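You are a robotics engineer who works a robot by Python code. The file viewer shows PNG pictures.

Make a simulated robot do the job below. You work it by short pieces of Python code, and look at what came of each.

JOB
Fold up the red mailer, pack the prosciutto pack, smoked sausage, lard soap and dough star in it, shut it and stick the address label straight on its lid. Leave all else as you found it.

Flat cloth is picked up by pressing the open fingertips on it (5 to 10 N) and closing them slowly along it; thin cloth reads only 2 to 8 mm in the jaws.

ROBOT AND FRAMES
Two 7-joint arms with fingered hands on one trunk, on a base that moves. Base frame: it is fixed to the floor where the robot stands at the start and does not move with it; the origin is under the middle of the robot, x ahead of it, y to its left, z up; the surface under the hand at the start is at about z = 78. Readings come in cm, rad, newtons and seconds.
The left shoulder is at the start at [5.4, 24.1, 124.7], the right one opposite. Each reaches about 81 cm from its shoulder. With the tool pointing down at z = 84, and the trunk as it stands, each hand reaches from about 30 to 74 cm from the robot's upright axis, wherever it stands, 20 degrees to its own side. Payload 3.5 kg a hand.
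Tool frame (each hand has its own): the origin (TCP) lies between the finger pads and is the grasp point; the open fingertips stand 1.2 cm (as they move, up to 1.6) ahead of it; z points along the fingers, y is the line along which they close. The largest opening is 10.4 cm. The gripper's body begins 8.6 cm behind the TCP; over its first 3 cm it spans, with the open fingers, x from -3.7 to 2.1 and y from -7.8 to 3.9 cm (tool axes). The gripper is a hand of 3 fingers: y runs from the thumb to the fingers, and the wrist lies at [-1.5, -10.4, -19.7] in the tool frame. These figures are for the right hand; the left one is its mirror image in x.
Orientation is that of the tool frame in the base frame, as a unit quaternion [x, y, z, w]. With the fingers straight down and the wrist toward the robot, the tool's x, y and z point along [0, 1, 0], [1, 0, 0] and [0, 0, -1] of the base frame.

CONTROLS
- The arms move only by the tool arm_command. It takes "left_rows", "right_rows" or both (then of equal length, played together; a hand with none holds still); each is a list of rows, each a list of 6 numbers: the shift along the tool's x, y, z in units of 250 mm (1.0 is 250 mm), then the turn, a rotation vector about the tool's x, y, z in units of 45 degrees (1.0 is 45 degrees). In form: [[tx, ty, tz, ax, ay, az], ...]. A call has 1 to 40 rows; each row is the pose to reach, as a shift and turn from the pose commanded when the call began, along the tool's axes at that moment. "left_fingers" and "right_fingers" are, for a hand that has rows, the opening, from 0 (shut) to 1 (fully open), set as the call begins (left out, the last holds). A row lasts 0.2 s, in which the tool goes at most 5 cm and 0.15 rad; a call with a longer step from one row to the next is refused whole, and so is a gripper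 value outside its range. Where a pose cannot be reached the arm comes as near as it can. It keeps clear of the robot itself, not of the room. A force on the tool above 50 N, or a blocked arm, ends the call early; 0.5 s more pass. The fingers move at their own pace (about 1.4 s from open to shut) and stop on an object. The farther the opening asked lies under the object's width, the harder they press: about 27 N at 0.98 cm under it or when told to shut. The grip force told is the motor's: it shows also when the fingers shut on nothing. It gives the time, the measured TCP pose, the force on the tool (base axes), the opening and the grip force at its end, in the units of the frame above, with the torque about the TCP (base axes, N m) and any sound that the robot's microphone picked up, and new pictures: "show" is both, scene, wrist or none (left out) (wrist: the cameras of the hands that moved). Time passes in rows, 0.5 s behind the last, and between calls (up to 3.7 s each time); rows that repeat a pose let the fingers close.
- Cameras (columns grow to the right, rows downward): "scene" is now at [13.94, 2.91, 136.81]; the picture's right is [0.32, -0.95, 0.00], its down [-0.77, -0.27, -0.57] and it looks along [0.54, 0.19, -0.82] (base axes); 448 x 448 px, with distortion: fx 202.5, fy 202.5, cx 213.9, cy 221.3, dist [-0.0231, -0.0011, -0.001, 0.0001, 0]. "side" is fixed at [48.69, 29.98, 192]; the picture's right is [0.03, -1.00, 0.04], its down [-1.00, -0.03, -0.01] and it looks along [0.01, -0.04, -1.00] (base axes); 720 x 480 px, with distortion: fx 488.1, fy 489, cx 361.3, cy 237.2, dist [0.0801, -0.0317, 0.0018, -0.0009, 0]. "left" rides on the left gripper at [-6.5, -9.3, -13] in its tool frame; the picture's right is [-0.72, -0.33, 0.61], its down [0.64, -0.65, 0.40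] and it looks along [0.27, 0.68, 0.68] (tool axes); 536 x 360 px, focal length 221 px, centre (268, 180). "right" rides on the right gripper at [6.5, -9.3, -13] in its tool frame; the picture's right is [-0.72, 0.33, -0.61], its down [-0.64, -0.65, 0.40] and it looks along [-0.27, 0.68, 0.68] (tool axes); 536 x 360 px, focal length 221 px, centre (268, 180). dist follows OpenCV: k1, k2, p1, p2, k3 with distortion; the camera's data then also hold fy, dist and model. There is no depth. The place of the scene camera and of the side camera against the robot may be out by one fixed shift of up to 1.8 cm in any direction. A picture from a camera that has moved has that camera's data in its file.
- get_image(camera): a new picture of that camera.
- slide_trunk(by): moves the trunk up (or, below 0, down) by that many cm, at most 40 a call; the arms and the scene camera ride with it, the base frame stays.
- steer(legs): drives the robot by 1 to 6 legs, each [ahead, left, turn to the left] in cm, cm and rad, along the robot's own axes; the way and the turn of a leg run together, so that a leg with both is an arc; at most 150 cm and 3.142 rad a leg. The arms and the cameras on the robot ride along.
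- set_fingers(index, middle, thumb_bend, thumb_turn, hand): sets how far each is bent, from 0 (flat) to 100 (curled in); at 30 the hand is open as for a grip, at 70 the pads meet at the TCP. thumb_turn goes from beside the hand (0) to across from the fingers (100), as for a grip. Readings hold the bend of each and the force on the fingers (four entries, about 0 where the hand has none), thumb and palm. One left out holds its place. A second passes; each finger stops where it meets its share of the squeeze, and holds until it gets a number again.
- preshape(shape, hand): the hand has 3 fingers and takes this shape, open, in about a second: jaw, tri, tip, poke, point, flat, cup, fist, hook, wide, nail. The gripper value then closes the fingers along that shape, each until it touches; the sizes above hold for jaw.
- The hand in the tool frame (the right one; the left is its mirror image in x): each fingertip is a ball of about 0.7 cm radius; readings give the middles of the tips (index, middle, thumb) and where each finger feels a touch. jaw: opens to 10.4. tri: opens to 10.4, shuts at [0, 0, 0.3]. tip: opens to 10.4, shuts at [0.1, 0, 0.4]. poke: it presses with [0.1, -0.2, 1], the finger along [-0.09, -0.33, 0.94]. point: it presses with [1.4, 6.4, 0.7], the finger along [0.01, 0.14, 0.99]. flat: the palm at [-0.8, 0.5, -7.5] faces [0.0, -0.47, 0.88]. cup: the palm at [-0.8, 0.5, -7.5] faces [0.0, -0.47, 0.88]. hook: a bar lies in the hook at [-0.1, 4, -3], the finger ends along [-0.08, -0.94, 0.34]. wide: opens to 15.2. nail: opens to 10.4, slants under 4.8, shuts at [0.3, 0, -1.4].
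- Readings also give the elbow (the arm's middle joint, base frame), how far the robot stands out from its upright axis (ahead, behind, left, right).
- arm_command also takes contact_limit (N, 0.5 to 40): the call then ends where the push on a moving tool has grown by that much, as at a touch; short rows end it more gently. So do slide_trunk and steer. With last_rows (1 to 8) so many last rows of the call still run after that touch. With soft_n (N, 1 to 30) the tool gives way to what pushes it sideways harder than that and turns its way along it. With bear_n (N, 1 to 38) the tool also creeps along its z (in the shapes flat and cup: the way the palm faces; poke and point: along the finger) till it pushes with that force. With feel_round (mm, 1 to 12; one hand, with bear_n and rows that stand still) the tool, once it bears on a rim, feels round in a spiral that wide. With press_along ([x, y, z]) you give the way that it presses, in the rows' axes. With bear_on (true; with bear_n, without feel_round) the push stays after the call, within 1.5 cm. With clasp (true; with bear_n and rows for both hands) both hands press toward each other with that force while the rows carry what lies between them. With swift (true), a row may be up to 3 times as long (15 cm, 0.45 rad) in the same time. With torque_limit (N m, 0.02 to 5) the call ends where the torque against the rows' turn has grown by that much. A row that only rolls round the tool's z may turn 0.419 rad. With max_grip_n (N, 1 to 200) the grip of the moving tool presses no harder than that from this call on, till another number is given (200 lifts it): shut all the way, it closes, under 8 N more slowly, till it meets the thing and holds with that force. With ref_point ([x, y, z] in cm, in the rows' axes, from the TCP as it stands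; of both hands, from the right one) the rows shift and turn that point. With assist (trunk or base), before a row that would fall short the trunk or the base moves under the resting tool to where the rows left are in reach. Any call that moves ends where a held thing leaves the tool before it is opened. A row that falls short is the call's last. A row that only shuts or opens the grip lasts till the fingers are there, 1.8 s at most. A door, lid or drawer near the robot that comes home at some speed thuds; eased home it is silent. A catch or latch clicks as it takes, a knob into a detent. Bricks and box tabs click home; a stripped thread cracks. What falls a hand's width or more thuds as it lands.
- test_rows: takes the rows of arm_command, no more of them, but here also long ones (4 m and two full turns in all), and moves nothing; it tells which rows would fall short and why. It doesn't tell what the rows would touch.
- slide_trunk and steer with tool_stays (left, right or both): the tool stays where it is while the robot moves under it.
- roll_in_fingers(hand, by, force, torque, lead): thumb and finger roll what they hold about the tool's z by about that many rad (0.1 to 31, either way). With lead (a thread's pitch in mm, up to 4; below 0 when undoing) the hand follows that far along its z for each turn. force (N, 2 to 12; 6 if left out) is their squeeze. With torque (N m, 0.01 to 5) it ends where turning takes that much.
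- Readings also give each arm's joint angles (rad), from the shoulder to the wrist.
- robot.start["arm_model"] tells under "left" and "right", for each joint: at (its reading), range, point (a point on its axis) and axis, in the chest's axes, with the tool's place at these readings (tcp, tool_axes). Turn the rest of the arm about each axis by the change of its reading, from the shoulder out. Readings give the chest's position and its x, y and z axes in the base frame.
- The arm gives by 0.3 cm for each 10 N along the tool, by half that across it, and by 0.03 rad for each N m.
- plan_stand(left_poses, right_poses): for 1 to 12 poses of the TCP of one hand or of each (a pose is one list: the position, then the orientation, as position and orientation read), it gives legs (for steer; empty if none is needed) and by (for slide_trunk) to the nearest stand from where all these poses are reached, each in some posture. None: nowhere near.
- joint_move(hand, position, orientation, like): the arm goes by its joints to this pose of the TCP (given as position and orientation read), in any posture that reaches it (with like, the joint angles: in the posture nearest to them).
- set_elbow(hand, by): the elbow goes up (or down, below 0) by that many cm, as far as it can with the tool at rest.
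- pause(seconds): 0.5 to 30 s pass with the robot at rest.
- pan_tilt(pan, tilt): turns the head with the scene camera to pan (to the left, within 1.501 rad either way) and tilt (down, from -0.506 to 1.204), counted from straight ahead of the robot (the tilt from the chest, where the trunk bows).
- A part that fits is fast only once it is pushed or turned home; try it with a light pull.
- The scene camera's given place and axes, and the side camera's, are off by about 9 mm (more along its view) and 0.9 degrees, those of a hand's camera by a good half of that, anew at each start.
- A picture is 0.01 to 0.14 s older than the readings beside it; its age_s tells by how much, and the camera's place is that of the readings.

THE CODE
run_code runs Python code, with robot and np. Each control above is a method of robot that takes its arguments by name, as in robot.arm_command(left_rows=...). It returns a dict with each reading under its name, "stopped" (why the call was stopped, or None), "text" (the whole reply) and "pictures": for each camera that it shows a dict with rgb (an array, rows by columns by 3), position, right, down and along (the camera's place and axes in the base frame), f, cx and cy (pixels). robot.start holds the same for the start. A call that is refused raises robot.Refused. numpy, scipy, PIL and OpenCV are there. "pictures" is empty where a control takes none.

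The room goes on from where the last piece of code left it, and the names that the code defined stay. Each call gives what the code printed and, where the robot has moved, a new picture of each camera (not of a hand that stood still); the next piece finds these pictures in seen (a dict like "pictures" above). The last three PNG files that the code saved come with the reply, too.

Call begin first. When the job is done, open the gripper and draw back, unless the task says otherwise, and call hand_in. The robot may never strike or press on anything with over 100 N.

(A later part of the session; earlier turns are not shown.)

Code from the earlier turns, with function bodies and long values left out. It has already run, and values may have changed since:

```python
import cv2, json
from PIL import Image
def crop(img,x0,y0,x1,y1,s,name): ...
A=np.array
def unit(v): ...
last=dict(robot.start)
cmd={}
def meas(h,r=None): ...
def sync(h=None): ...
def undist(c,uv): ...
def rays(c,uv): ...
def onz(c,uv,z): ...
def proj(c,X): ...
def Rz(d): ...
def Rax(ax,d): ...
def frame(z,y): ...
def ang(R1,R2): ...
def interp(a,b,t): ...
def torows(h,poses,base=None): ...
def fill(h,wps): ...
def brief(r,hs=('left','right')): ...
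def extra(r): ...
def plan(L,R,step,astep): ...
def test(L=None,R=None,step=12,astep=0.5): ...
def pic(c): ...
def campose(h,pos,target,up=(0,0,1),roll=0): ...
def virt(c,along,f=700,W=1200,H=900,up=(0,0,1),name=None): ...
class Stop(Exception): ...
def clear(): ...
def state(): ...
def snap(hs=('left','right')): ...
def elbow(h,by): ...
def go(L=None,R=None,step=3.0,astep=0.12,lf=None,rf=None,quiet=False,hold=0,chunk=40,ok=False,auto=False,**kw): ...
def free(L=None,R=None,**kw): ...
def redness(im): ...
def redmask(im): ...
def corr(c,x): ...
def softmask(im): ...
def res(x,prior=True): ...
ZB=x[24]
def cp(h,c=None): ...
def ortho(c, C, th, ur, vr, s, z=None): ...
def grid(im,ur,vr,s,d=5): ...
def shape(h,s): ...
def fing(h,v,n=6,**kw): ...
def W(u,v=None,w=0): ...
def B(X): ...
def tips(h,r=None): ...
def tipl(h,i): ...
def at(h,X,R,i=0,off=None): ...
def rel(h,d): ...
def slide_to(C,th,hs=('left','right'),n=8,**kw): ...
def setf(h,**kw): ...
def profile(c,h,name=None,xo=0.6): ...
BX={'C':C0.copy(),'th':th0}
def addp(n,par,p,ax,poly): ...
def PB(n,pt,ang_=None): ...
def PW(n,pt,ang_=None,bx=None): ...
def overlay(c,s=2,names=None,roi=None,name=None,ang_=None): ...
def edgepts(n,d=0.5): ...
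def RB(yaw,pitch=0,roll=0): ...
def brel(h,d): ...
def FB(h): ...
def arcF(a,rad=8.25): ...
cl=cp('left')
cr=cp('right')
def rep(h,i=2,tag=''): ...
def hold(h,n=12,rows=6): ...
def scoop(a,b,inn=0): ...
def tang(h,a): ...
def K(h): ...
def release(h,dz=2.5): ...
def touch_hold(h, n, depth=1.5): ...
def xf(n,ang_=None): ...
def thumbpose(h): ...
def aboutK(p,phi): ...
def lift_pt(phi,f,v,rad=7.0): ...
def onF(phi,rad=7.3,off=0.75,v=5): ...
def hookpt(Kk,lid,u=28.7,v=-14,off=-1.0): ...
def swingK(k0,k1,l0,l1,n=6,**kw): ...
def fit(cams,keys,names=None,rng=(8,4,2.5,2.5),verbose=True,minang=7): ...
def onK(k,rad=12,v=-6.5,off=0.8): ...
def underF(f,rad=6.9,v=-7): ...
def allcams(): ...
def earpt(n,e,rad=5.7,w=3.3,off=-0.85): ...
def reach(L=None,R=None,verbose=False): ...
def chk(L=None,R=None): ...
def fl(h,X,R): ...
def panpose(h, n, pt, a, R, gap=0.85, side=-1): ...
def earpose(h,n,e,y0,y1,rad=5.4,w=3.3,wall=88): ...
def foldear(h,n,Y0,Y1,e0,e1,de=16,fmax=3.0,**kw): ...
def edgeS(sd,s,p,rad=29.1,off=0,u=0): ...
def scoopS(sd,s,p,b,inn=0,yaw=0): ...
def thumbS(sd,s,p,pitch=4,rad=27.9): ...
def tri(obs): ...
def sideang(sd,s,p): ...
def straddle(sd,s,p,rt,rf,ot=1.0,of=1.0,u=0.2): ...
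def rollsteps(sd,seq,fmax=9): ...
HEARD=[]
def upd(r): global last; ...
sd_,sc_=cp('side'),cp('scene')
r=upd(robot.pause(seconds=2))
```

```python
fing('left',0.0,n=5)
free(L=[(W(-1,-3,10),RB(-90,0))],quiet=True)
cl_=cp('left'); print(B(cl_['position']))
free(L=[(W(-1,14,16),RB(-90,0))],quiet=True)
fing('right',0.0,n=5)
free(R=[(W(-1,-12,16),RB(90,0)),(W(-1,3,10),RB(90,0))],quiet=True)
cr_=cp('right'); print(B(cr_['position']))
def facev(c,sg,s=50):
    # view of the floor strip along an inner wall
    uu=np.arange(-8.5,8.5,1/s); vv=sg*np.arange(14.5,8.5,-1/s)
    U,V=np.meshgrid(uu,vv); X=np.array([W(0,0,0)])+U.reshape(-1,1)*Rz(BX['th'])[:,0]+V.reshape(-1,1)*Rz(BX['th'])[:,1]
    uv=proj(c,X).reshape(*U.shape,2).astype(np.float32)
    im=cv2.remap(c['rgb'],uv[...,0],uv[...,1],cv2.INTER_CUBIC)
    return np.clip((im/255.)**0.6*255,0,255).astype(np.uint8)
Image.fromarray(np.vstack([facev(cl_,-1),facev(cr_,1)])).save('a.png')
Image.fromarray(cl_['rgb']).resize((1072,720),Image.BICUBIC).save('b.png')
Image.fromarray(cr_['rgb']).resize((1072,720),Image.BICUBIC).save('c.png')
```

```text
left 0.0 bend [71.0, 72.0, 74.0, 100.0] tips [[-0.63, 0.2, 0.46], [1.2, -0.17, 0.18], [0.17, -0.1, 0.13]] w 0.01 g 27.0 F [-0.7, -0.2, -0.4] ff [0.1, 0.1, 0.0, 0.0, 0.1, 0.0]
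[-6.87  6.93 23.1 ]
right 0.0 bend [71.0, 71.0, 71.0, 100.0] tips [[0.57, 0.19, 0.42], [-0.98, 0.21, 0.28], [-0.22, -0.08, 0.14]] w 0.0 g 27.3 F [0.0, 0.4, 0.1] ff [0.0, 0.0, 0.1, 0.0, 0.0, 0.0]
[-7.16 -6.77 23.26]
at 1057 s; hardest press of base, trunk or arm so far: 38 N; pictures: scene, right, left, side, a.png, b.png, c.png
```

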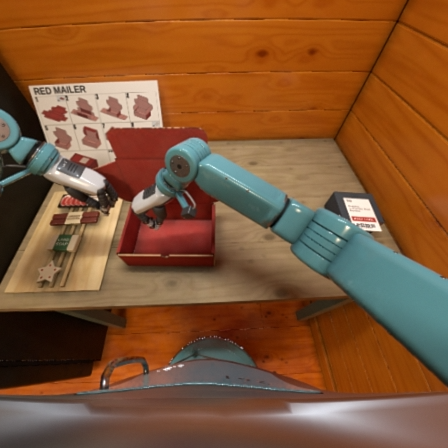

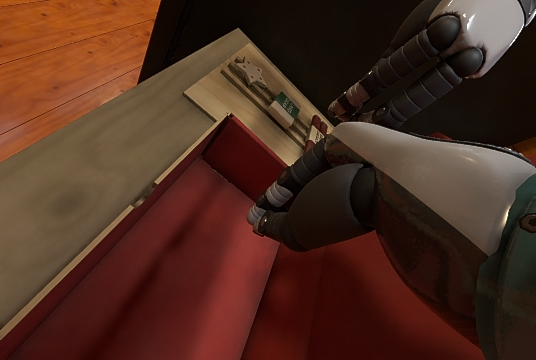

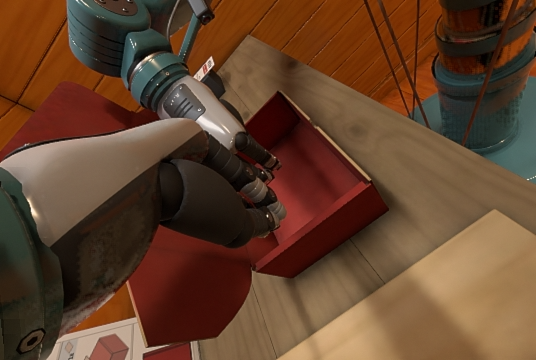

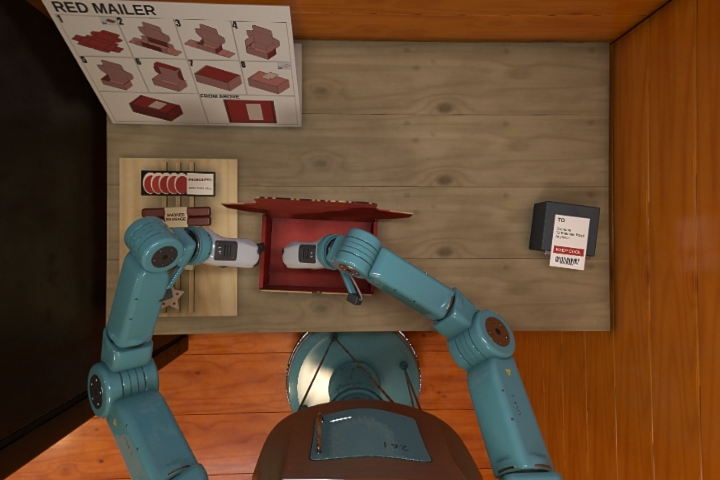

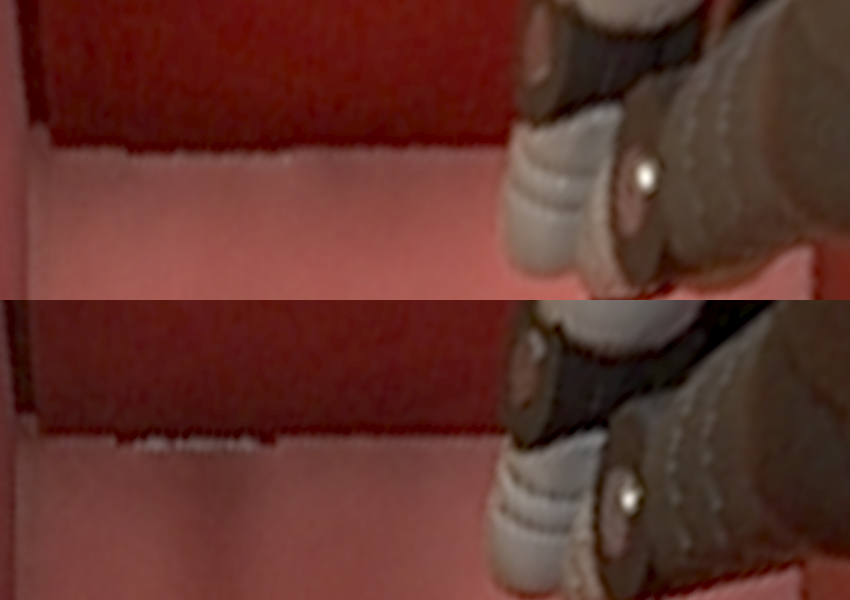

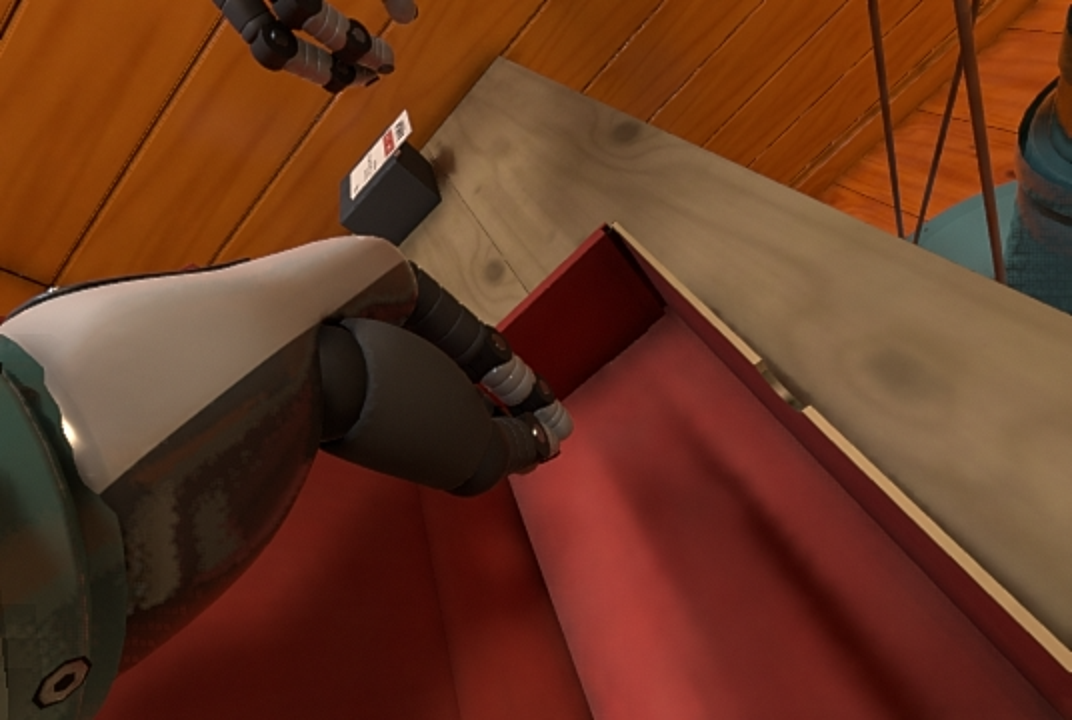

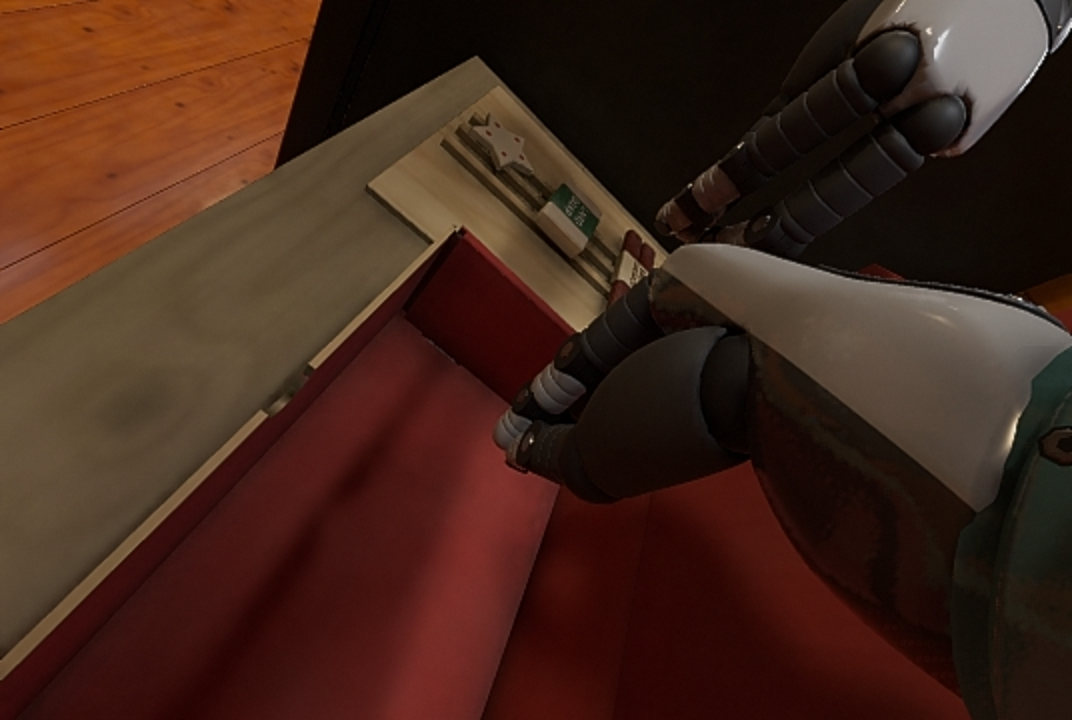

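```python
def ispic(v): return isinstance(v,dict) and 'rgb' in v
for k,v in list(globals().items()):
    if ispic(v): print(k,v.get('name'),np.round(v['position'],1),end=' | ')
    elif isinstance(v,(list,tuple)) and len(v) and ispic(v[0]): print(k,'list',len(v),end=' | ')
    elif isinstance(v,dict) and len(v) and any(ispic(x) for x in v.values()): print(k,'dict',list(v),end=' | ')
import os; print([f for f in os.listdir('.')])
go(R=[(W(2.5,7,8),RB(90,0)),(W(2.5,8.5,2.2),RB(90,0))],step=1.5,hold=2)
c1=cp('right'); print(B(c1['position']))
im=virt(c1,W(-4.3,11.5,0.3)-c1['position'],f=2000,W=1000,H=500)
Image.fromarray(np.clip((im/255.)**0.6*255,0,255).astype(np.uint8)).save('a.png')
```

```text
seen dict ['scene', 'right', 'left', 'side'] | P dict ['scene', 'right', 'left', 'side'] | S0 None [ 48.7  30.  192. ] | sc side [ 48.8  28.6 193.1] | cl left [27.  25.5 92.6] | cr right [41.4  8.2 92.3] | cams list 4 | c1 right [35.8  9.  91.9] | sd_ side [ 48.8  28.6 193.1] | sc_ scene [ 16.5  21.  133.5] | rc_ right [ 39.5  -1.  108.7] | cl_ left [ 39.6  39.9 101.4] | cr_ right [ 39.1  26.2 101.6] | ['now.json', '.link', '.new', 'a.png', '.mark', 'c.png', 'blank.png', '.shown', 'card2.png', 'card.png', 'printed.txt', 'pics', 'b.png']
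t=1059.5 | R p=[49.   40.96 80.52] F=[ 0.6 -0.3  0. ] w=0.00 ff=[0.  0.  0.  0.1 0.  0. ] ERR 0.33/0.001
[-3.83 -1.48 15.49]
at 1060 s; hardest press of base, trunk or arm so far: 38 N; pictures: scene, right, side, a.png
```

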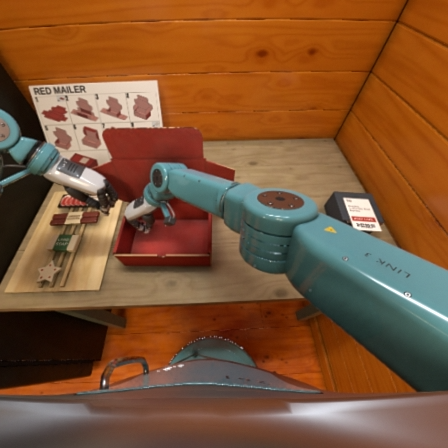

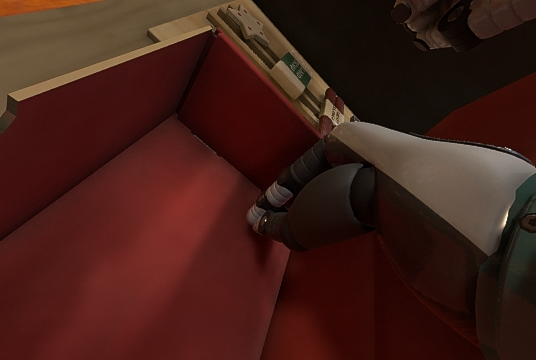

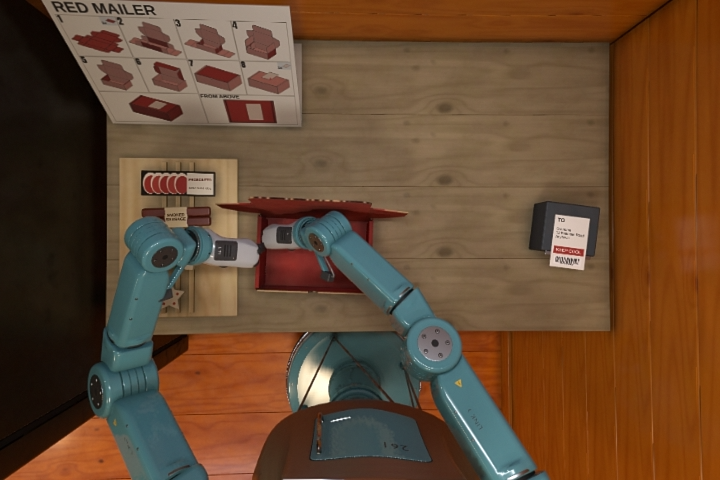

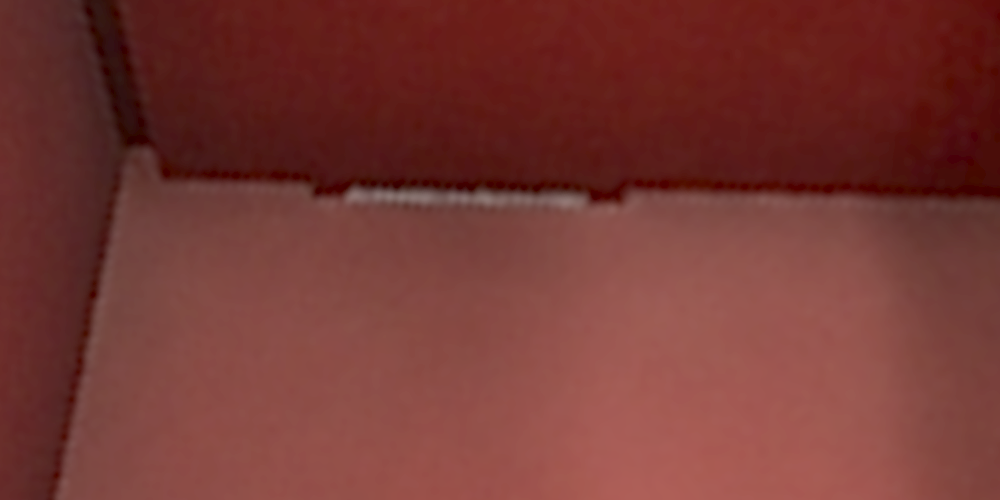

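```python
go(R=[brel('right',[0,-2,0]),brel('right',[0,-8,10])],step=1.5,quiet=True)
Image.fromarray(cl['rgb']).resize((1072,720),Image.BICUBIC).save('a.png')
Image.fromarray(cr['rgb']).resize((1072,720),Image.BICUBIC).save('b.png')
Image.open('blank.png').save('c.png')
```

```text
at 1062 s; hardest press of base, trunk or arm so far: 38 N; pictures: scene, right, side, a.png, b.png, c.png
```

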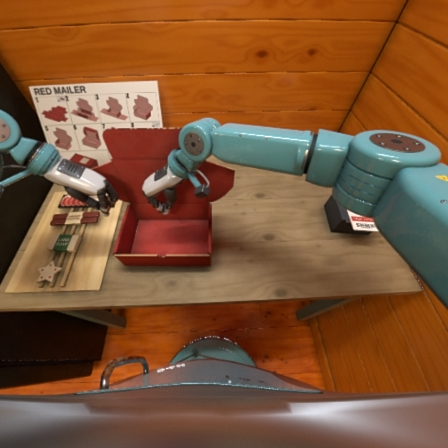

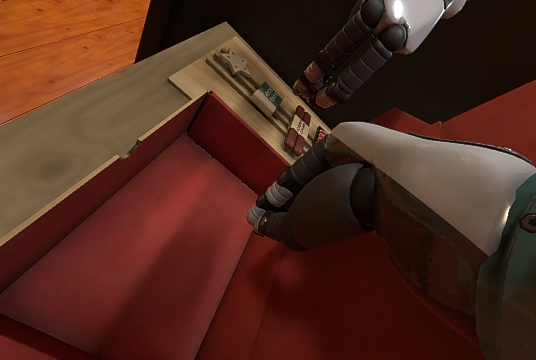

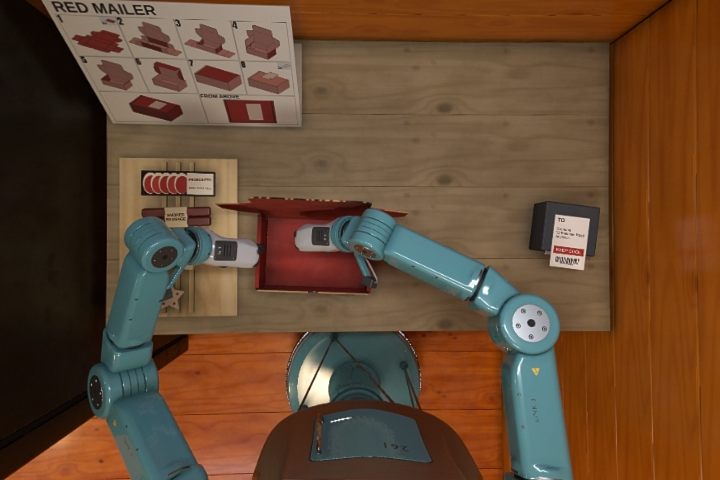

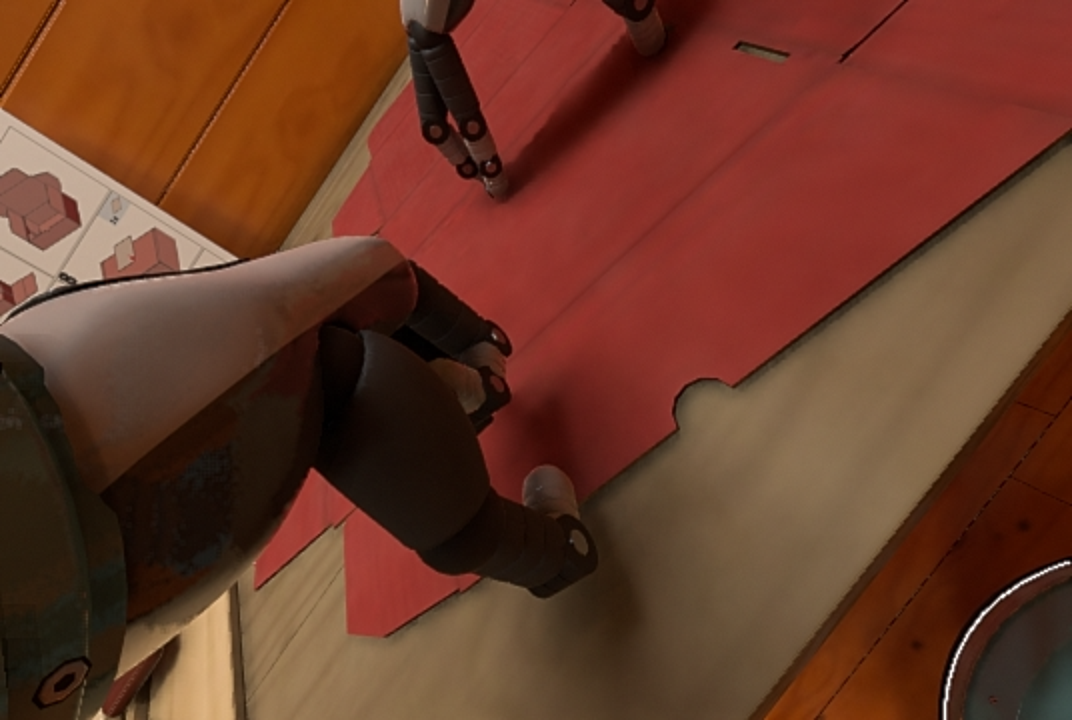

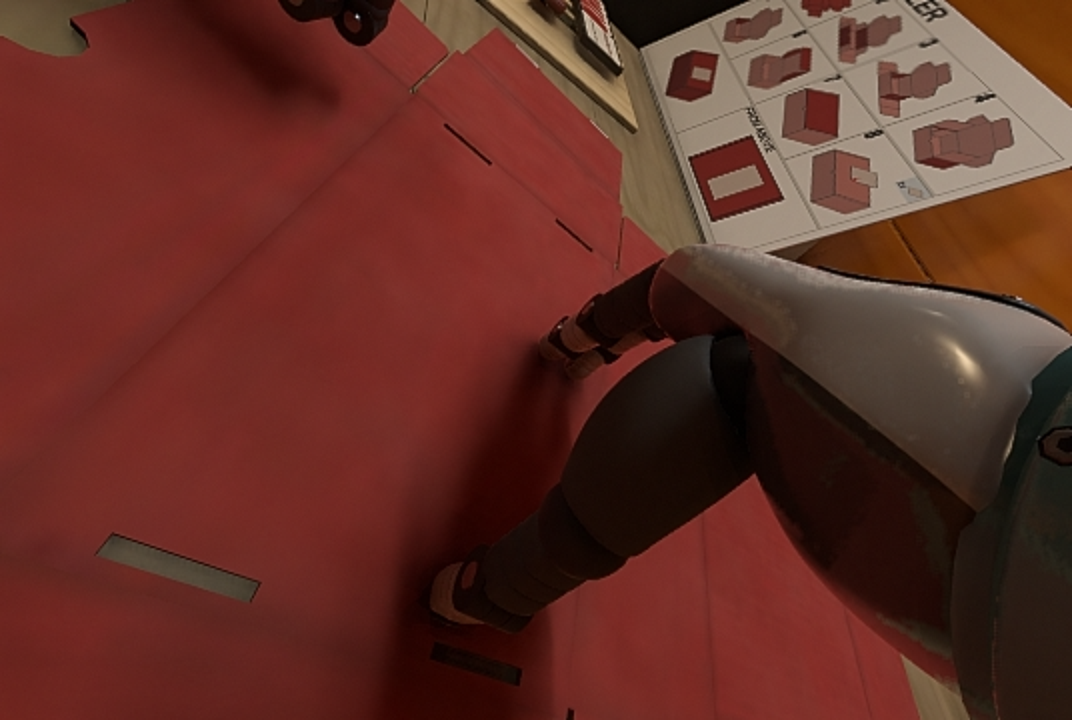

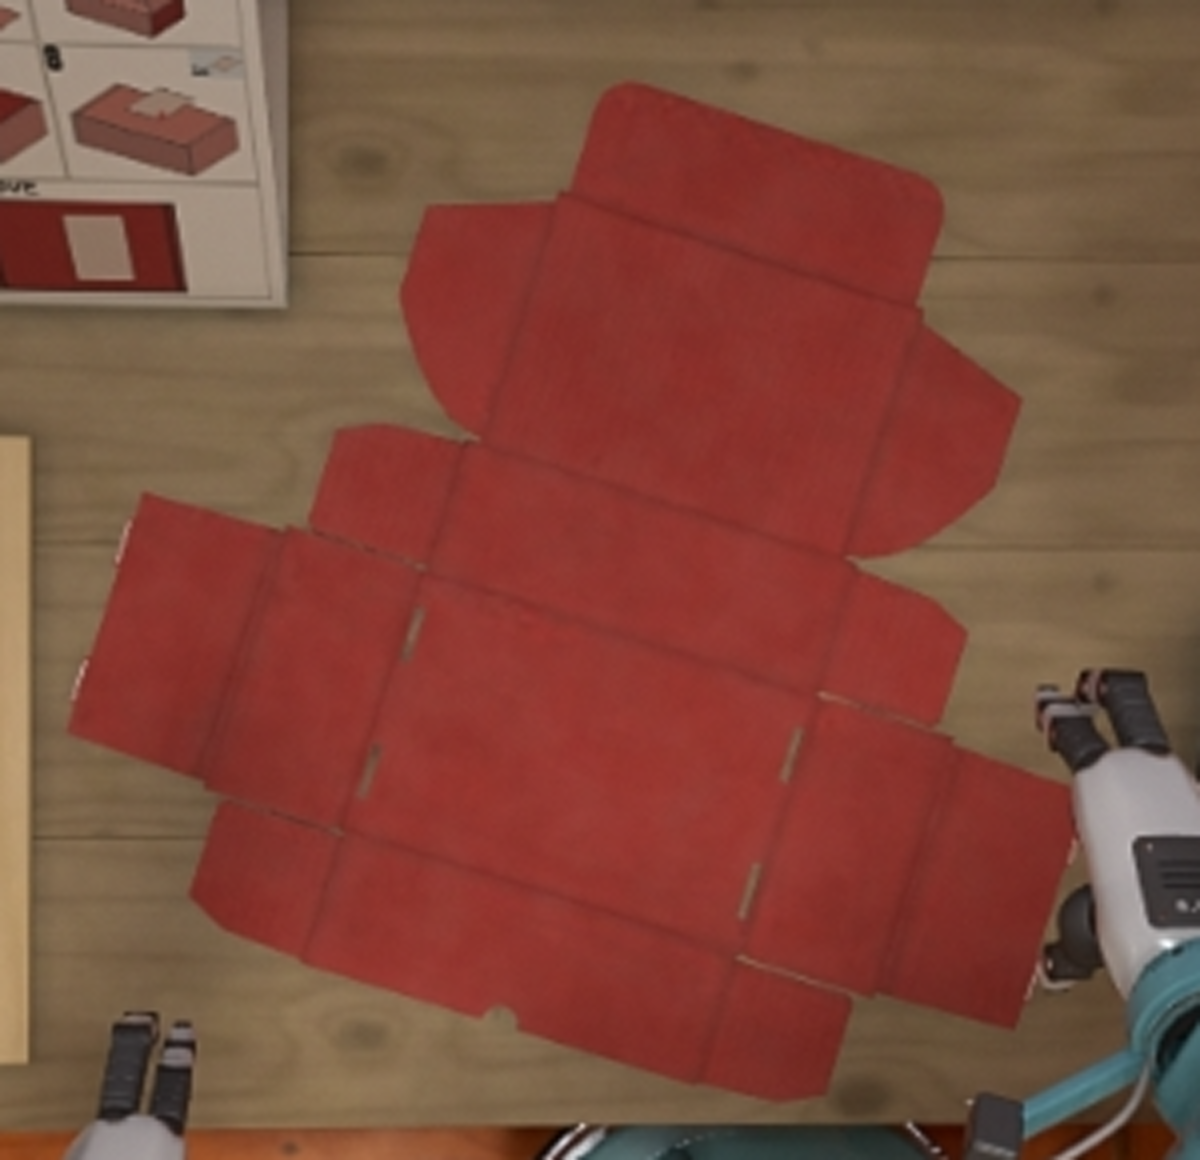

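```python
free(R=[(W(-3,-22,19),RB(60,0))],quiet=True)
BX['C'][1]+=0.9
def refit(keys=('x','y','th'),rng=(5,3,2.5),show=None):
    sd_,sc_=cp('side'),cp('scene')
    fit([sd_,sc_],list(keys),rng=rng)
    BX['C'][1]-=0.3; BX['th']+=0.4
    if show: overlay(sd_,4,roi=(200,170,440,320),name=show)
refit(('x','y','th','K','lid'))
free(L=[(W(2,0,12),RB(-90,0))],quiet=True)
go(L=[(W(2.5,-7.3,2.2),RB(-90,0))],step=1.5,hold=2)
c2=cp('left'); print(B(c2['position']))
im=virt(c2,W(-4.3,-11.5,0.3)-c2['position'],f=2000,W=1000,H=500)[:,::-1]
Image.fromarray(np.clip((im/255.)**0.6*255,0,255).astype(np.uint8)).save('a.png')
im=virt(c2,W(-4.3,-11.5,4)-c2['position'],f=1000,W=700,H=800)[:,::-1]
im1=virt(c1,W(-4.3,11.5,4)-c1['position'],f=1000,W=700,H=800)
Image.fromarray(np.clip((np.hstack([im1,im])/255.)**0.6*255,0,255).astype(np.uint8)).save('b.png')
```

```text
right elbow [27.23, -24.21, 117.51] [8.88 5.42] None
fit x=46.42(0.1) y=34.14(0.1) th=-1.07(0.5) K=83.34(2.5) lid=5.45(3.3) n 285 med 0.43
t=1070.5 | L p=[48.85 26.72 80.41] F=[-0.7  0.   0.4] w=0.01 ff=[0. 0. 0. 0. 0. 0.]
[-3.49  2.59 15.23]
at 1071 s; hardest press of base, trunk or arm so far: 38 N; pictures: scene, right, left, side, a.png, b.png
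```

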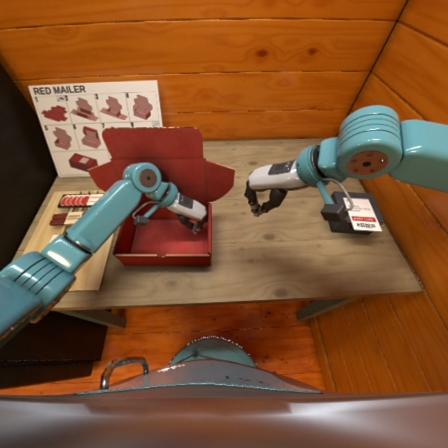

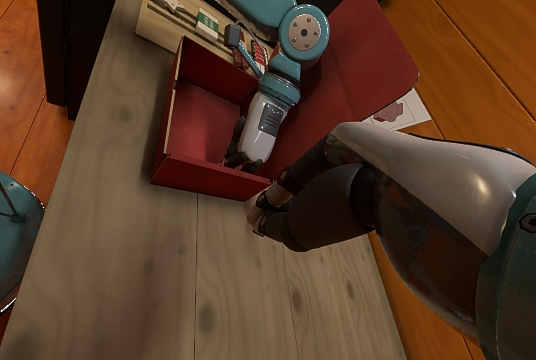

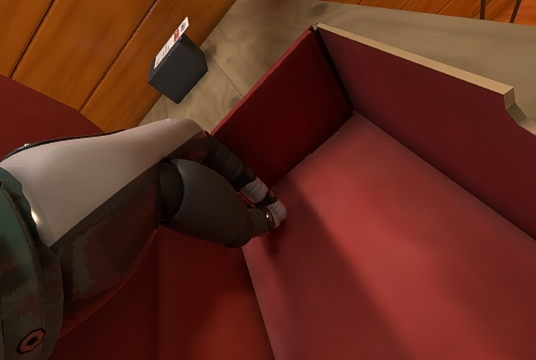

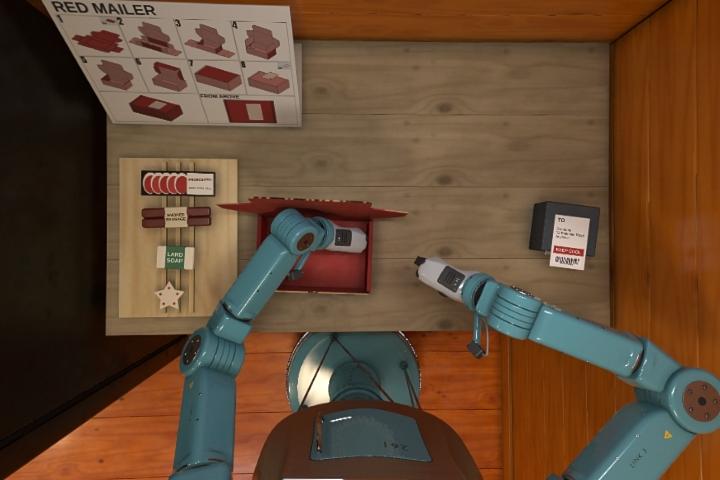

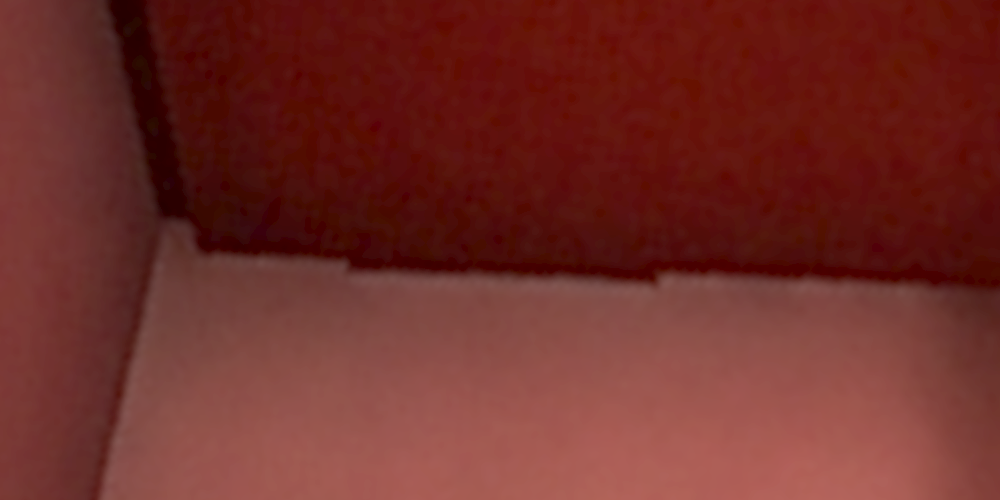

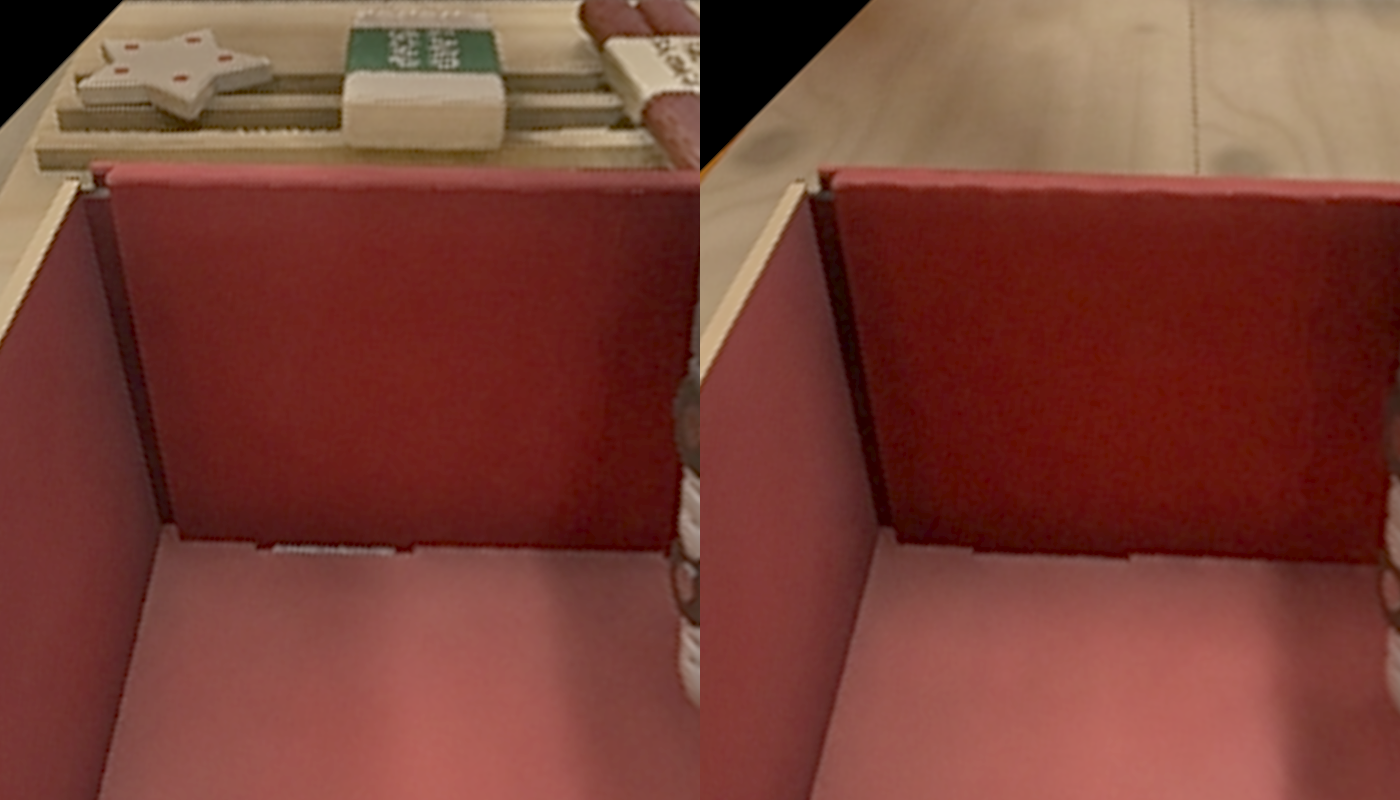

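```python
print([k for k in last if 'hear' in k], last.get('heard'))
go(L=[brel('left',[0,2,0]),brel('left',[0,6,10])],step=1.5,quiet=True)
free(L=[(W(0,12,14),RB(-90,0))],quiet=True)
elbow('right',-14)
fing('left',0.3)
refit()
go(L=[(W(0,12,12),RB(-90,0)),(W(0,12.0,2.2),RB(-90,0))],step=1.2,hold=2,quiet=True); print(FB('left'),last['left_finger forces'],B(tips('left')))
free(R=[(W(0,-10,14),RB(90,0)),(W(2,-2,9),RB(90,0))],quiet=True); state()
def tabview(u=-4.3,f=2000):
    c=cp('right'); im=virt(c,W(u,11.5,0.3)-c['position'],f=f,W=700,H=200)
    return np.clip((im/255.)**0.6*255,0,255).astype(np.uint8)
TV=[tabview()]
r=go(L=[cmd['left']],hold=10,lf=0.0,ok=True); upd(robot.pause(seconds=1))
print(B(tips('left')),last['left_width'],last['left_finger forces'],FB('left'),last['left_touch'])
TV.append(tabview())
Image.fromarray(np.vstack(TV)).save('a.png')
```

```text
['heard'] click, click
right elbow [24.92, -19.41, 103.8] [9.48 9.42] None
left 0.3 bend [58.0, 58.0, 58.0, 100.0] tips [[-0.62, 2.4, 0.45], [1.1, 2.33, 0.41], [-0.06, -2.29, 0.33]] w 3.0 g 0.0 F [-0.2, -0.4, 1.1] ff [0.0, 0.0, 0.0, 0.0, 0.0, 0.0]
fit x=46.44(0.1) y=34.14(0.1) th=-1.06(0.5) n 273 med 0.47
[-0.09 -0.15 -0.5 ] [0.0, 0.0, 0.1, 0.0, 0.0, 0.0] [[-0.54  9.47  1.8 ]
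 [ 1.18  9.55  1.83]
 [ 0.01 14.16  1.91]]
left [46.65 45.7  80.61] z [-0. -0. -1.] y [-0.01 -1.    0.  ] elb [21.15, 62.81, 99.63] q [0.606, 0.618, -0.469, 1.443, 1.356, -1.477, -1.283] jaw 3.0
right [48.42 31.77 87.29] z [-0. -0. -1.] y [ 0.01  1.   -0.  ] elb [31.99, 0.4, 103.64] q [1.028, 0.005, -0.991, 1.225, 1.119, -1.244, -0.653] jaw 0.0
clear [11.58 27.62] chest [5.12, 21.99, 121.36]
t=1088.2 | L p=[46.66 45.72 80.6 ] F=[-0.2  0.  -0.4] w=0.19 ff=[18.4  6.9  0.1  0.1 25.6  0.1]
[[-0.48 11.14  1.86]
 [ 1.08 11.14  1.96]
 [ 0.19 12.93  2.06]] 0.19 [18.5, 6.8, 0.0, 0.0, 25.6, 0.0] [0.6  0.01 0.34] [[-0.6, 0.28, 0.35], [0.88, 0.32, 0.33], [0.0, -0.7, 0.35]]
at 1089 s; hardest press of base, trunk or arm so far: 38 N; pictures: scene, right, left, side, a.png
```

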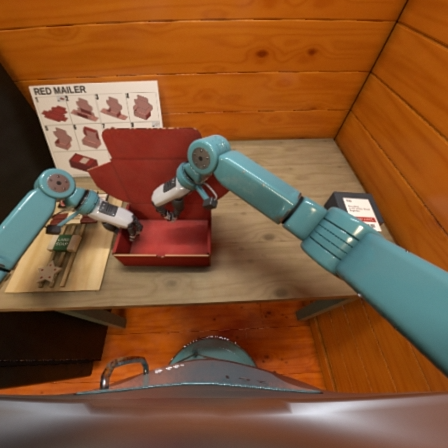

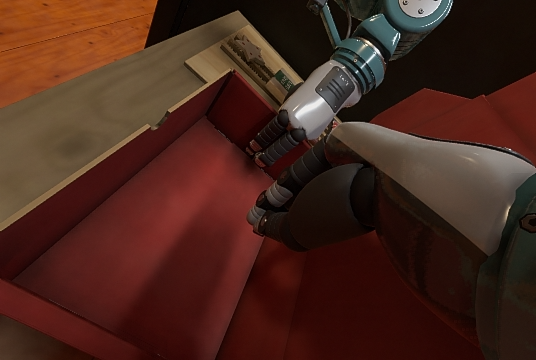

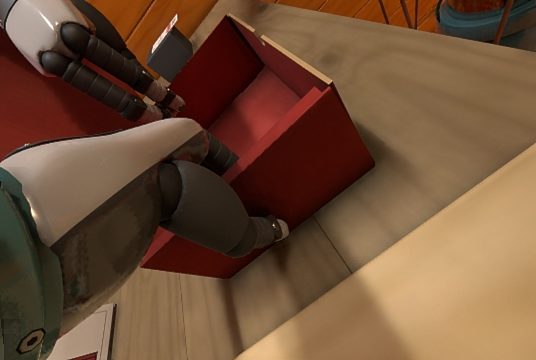

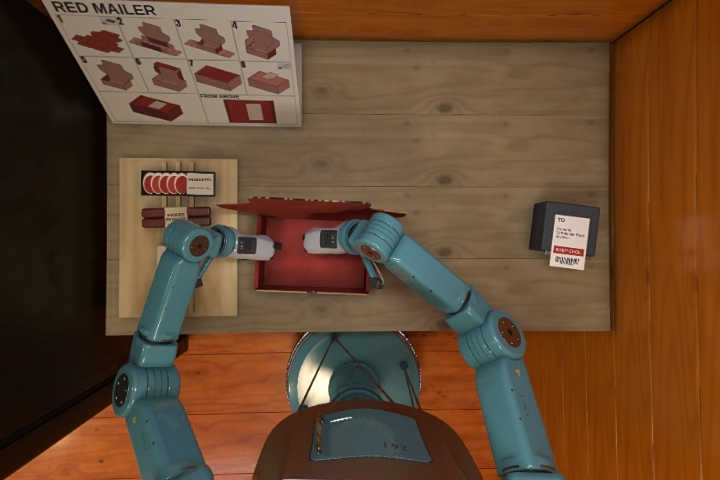

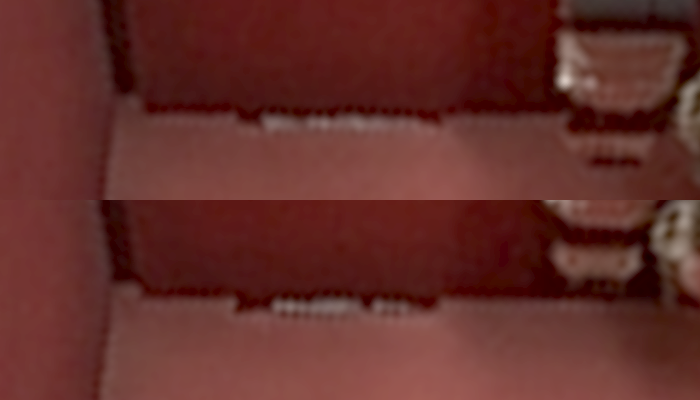

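```python
c=cp('right'); print(B(c['position']))
g=lambda im: np.clip((im/255.)**0.6*255,0,255).astype(np.uint8)
a=virt(c,W(-4.3,-11.5,0.3)-c['position'],f=2000,W=900,H=400,up=(0,-1,1))
b=virt(c,W(-4.3,11.5,0.3)-c['position'],f=2000,W=900,H=400)
Image.fromarray(g(np.vstack([a,b]))).save('a.png')
s_=cp('side')
Image.fromarray(g(cv2.resize(sd_['rgb'][205:300,250:390],None,fx=8,fy=8,interpolation=cv2.INTER_CUBIC))).save('b.png')
```

```text
[ -4.27 -11.7   22.18]
at 1089 s; hardest press of base, trunk or arm so far: 38 N; pictures: a.png, b.png
```

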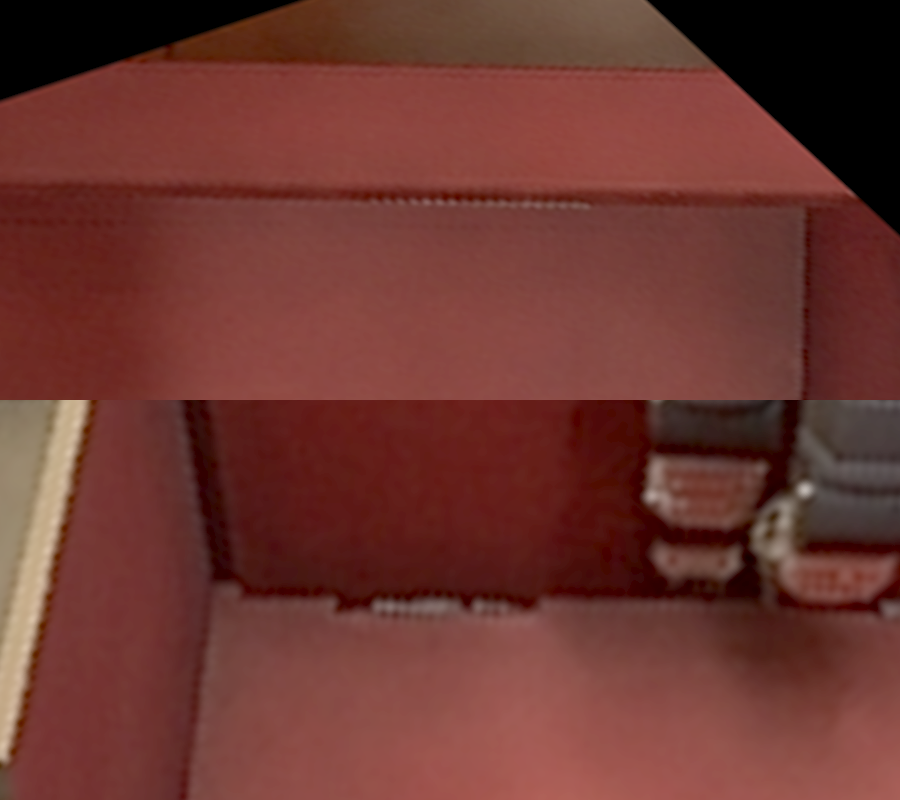

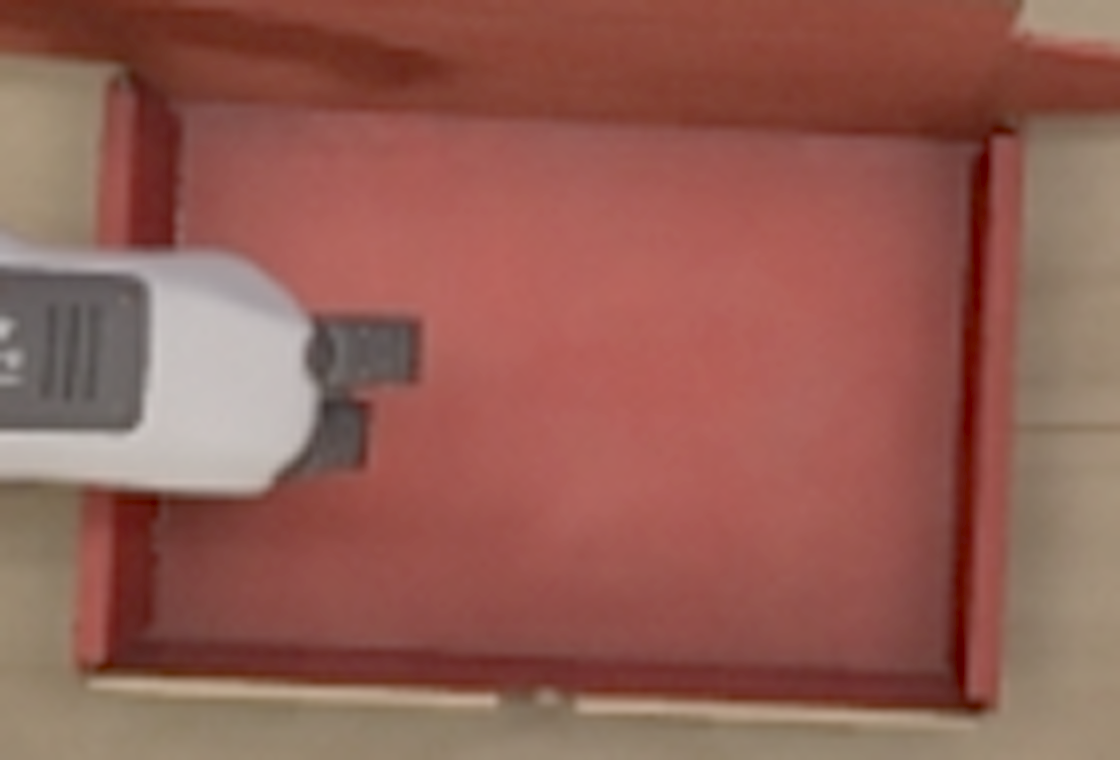

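```python
def P8(x,y): return A([[250+(x+.5)/8-.5,205+(y+.5)/8-.5]])
for nm,pts,z in (('L bottom',[(183,115),(150,640)],0),('L spine in',[(135,95),(108,660)],8.3),('L spine out',[(108,95),(78,660)],8.3),('R bottom',[(970,150),(952,660)],0),('R spine in',[(990,140),(968,700)],8.3),('R spine out',[(1021,140),(999,700)],8.3)):
    print(nm,[B(onz(sd_,P8(*p),ZB+z))[0].round(2) for p in pts])
fing('left',0.3,n=8); upd(robot.pause(seconds=1))
TV.append(tabview()); Image.fromarray(np.vstack(TV)).save('a.png')
print(HEARD)
```

```text
L bottom [array([ 7.2 , 10.54,  0.  ]), array([-8.04, 10.83,  0.  ])]
L spine in [array([ 7.35, 10.7 ,  8.3 ]), array([-7.86, 10.76,  8.3 ])]
L spine out [array([ 7.32, 11.42,  8.3 ]), array([-7.88, 11.55,  8.3 ])]
R bottom [array([  7.14, -12.44,   0.  ]), array([ -7.84, -12.5 ,   0.  ])]
R spine in [array([  7.1 , -12.46,   8.3 ]), array([ -8.16, -12.46,   8.3 ])]
R spine out [array([  7.13, -13.31,   8.3 ]), array([ -8.13, -13.3 ,   8.3 ])]
left 0.3 bend [58.0, 58.0, 58.0, 100.0] tips [[-0.59, 2.25, 0.39], [1.17, 2.15, 0.44], [0.01, -2.33, 0.38]] w 3.2 g 0.1 F [-0.3, -0.2, 0.4] ff [0.0, 0.0, 0.1, 0.0, 0.0, 0.1]
[]
at 1093 s; hardest press of base, trunk or arm so far: 38 N; pictures: scene, left, side, a.png
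```

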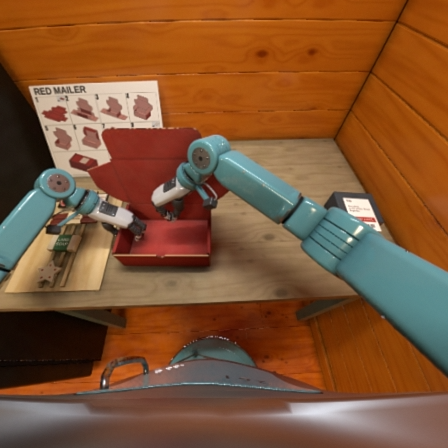

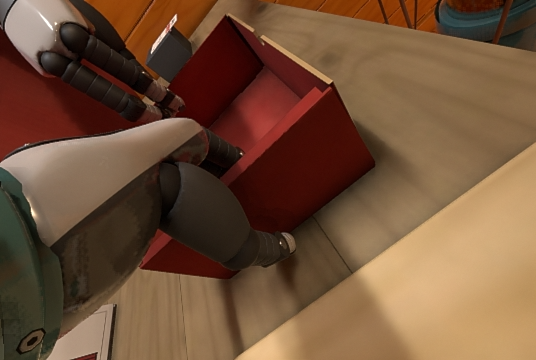

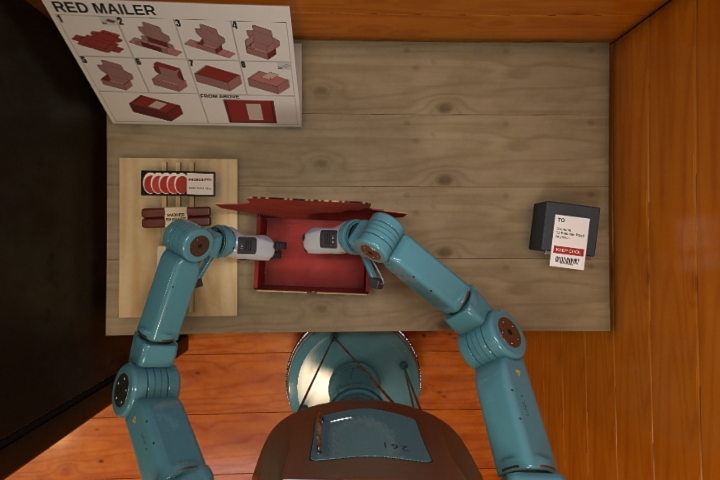

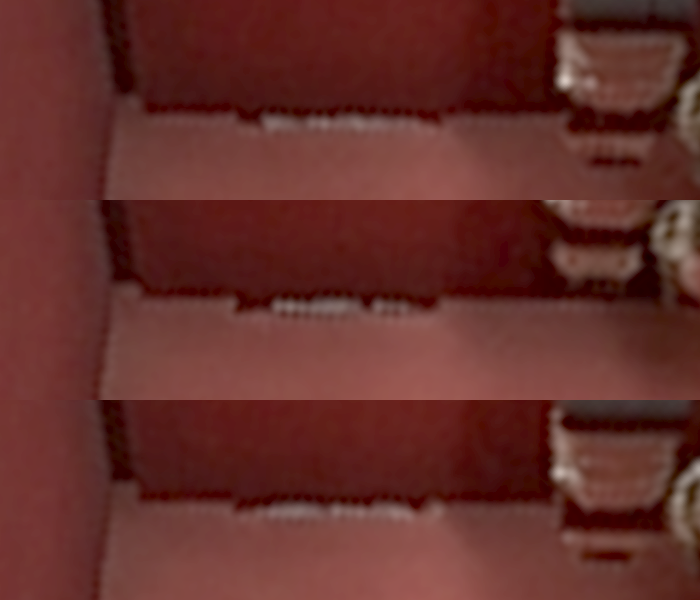

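```python
go(L=[brel('left',[0,0,12])],step=1.5,quiet=True)
fing('left',0.0,n=4)
free(L=[(W(-1,18,16),RB(-90,0))],quiet=True)
def tv(h,sg):
    c=cp(h); im=virt(c,W(-4.3,sg*11.5,0)-c['position'],f=2200,W=640,H=160,up=(0,sg,1))
    if sg<0: im=im[:,::-1]
    print(h,B(c['position']).round(1),end=' ')
    return g(im)
RV=[];LV=[]
for v in (-1.2,1.5,4.5):
    go(R=[(W(2,v,6.5 if v>0 else 7),RB(90,0))],step=1.5,hold=3,quiet=True); RV.append(tv('right',-1))
go(R=[(W(2,2,12),RB(90,0))],quiet=True); free(R=[(W(-1,-18,16),RB(90,0))],quiet=True)
free(L=[(W(2,1,12),RB(-90,0))],quiet=True)
for v in (1.2,-1.5,-4.5):
    go(L=[(W(2,v,6.5 if v<0 else 7),RB(-90,0))],step=1.5,hold=3,quiet=True); LV.append(tv('left',1))
Image.fromarray(np.hstack([np.vstack(LV),np.vstack(RV)])).save('a.png'); state()
```

```text
left 0.0 bend [70.0, 72.0, 72.0, 100.0] tips [[-0.58, 0.42, 0.43], [0.84, 0.07, 0.33], [0.05, -0.18, 0.17]] w 0.01 g 27.2 F [0.6, -0.2, -0.4] ff [0.0, 0.0, 0.0, 0.0, 0.1, 0.0]
right [ -4.2 -11.   20.2] right [-4.2 -8.4 19.7] right [-4.1 -5.5 19.6] left [-4.  11.  19.9] left [-4.   8.3 19.6] left [-4.1  5.3 19.7] left [48.48 29.12 84.87] z [-0. -0. -1.] y [-0.01 -1.    0.  ] elb [26.69, 54.21, 99.43] q [0.778, 0.321, -0.661, 1.491, 1.161, -1.457, -0.923] jaw 0.01
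right [45.37 15.48 94.35] z [-0. -0. -1.] y [ 0.01  1.   -0.  ] elb [30.92, -17.62, 111.41] q [1.279, 0.646, -1.255, 1.791, 1.576, -1.127, -0.536] jaw 0.0
clear [19.98 11.12] chest [5.14, 22.02, 121.33]
at 1112 s; hardest press of base, trunk or arm so far: 38 N; pictures: scene, right, left, side, a.png
```

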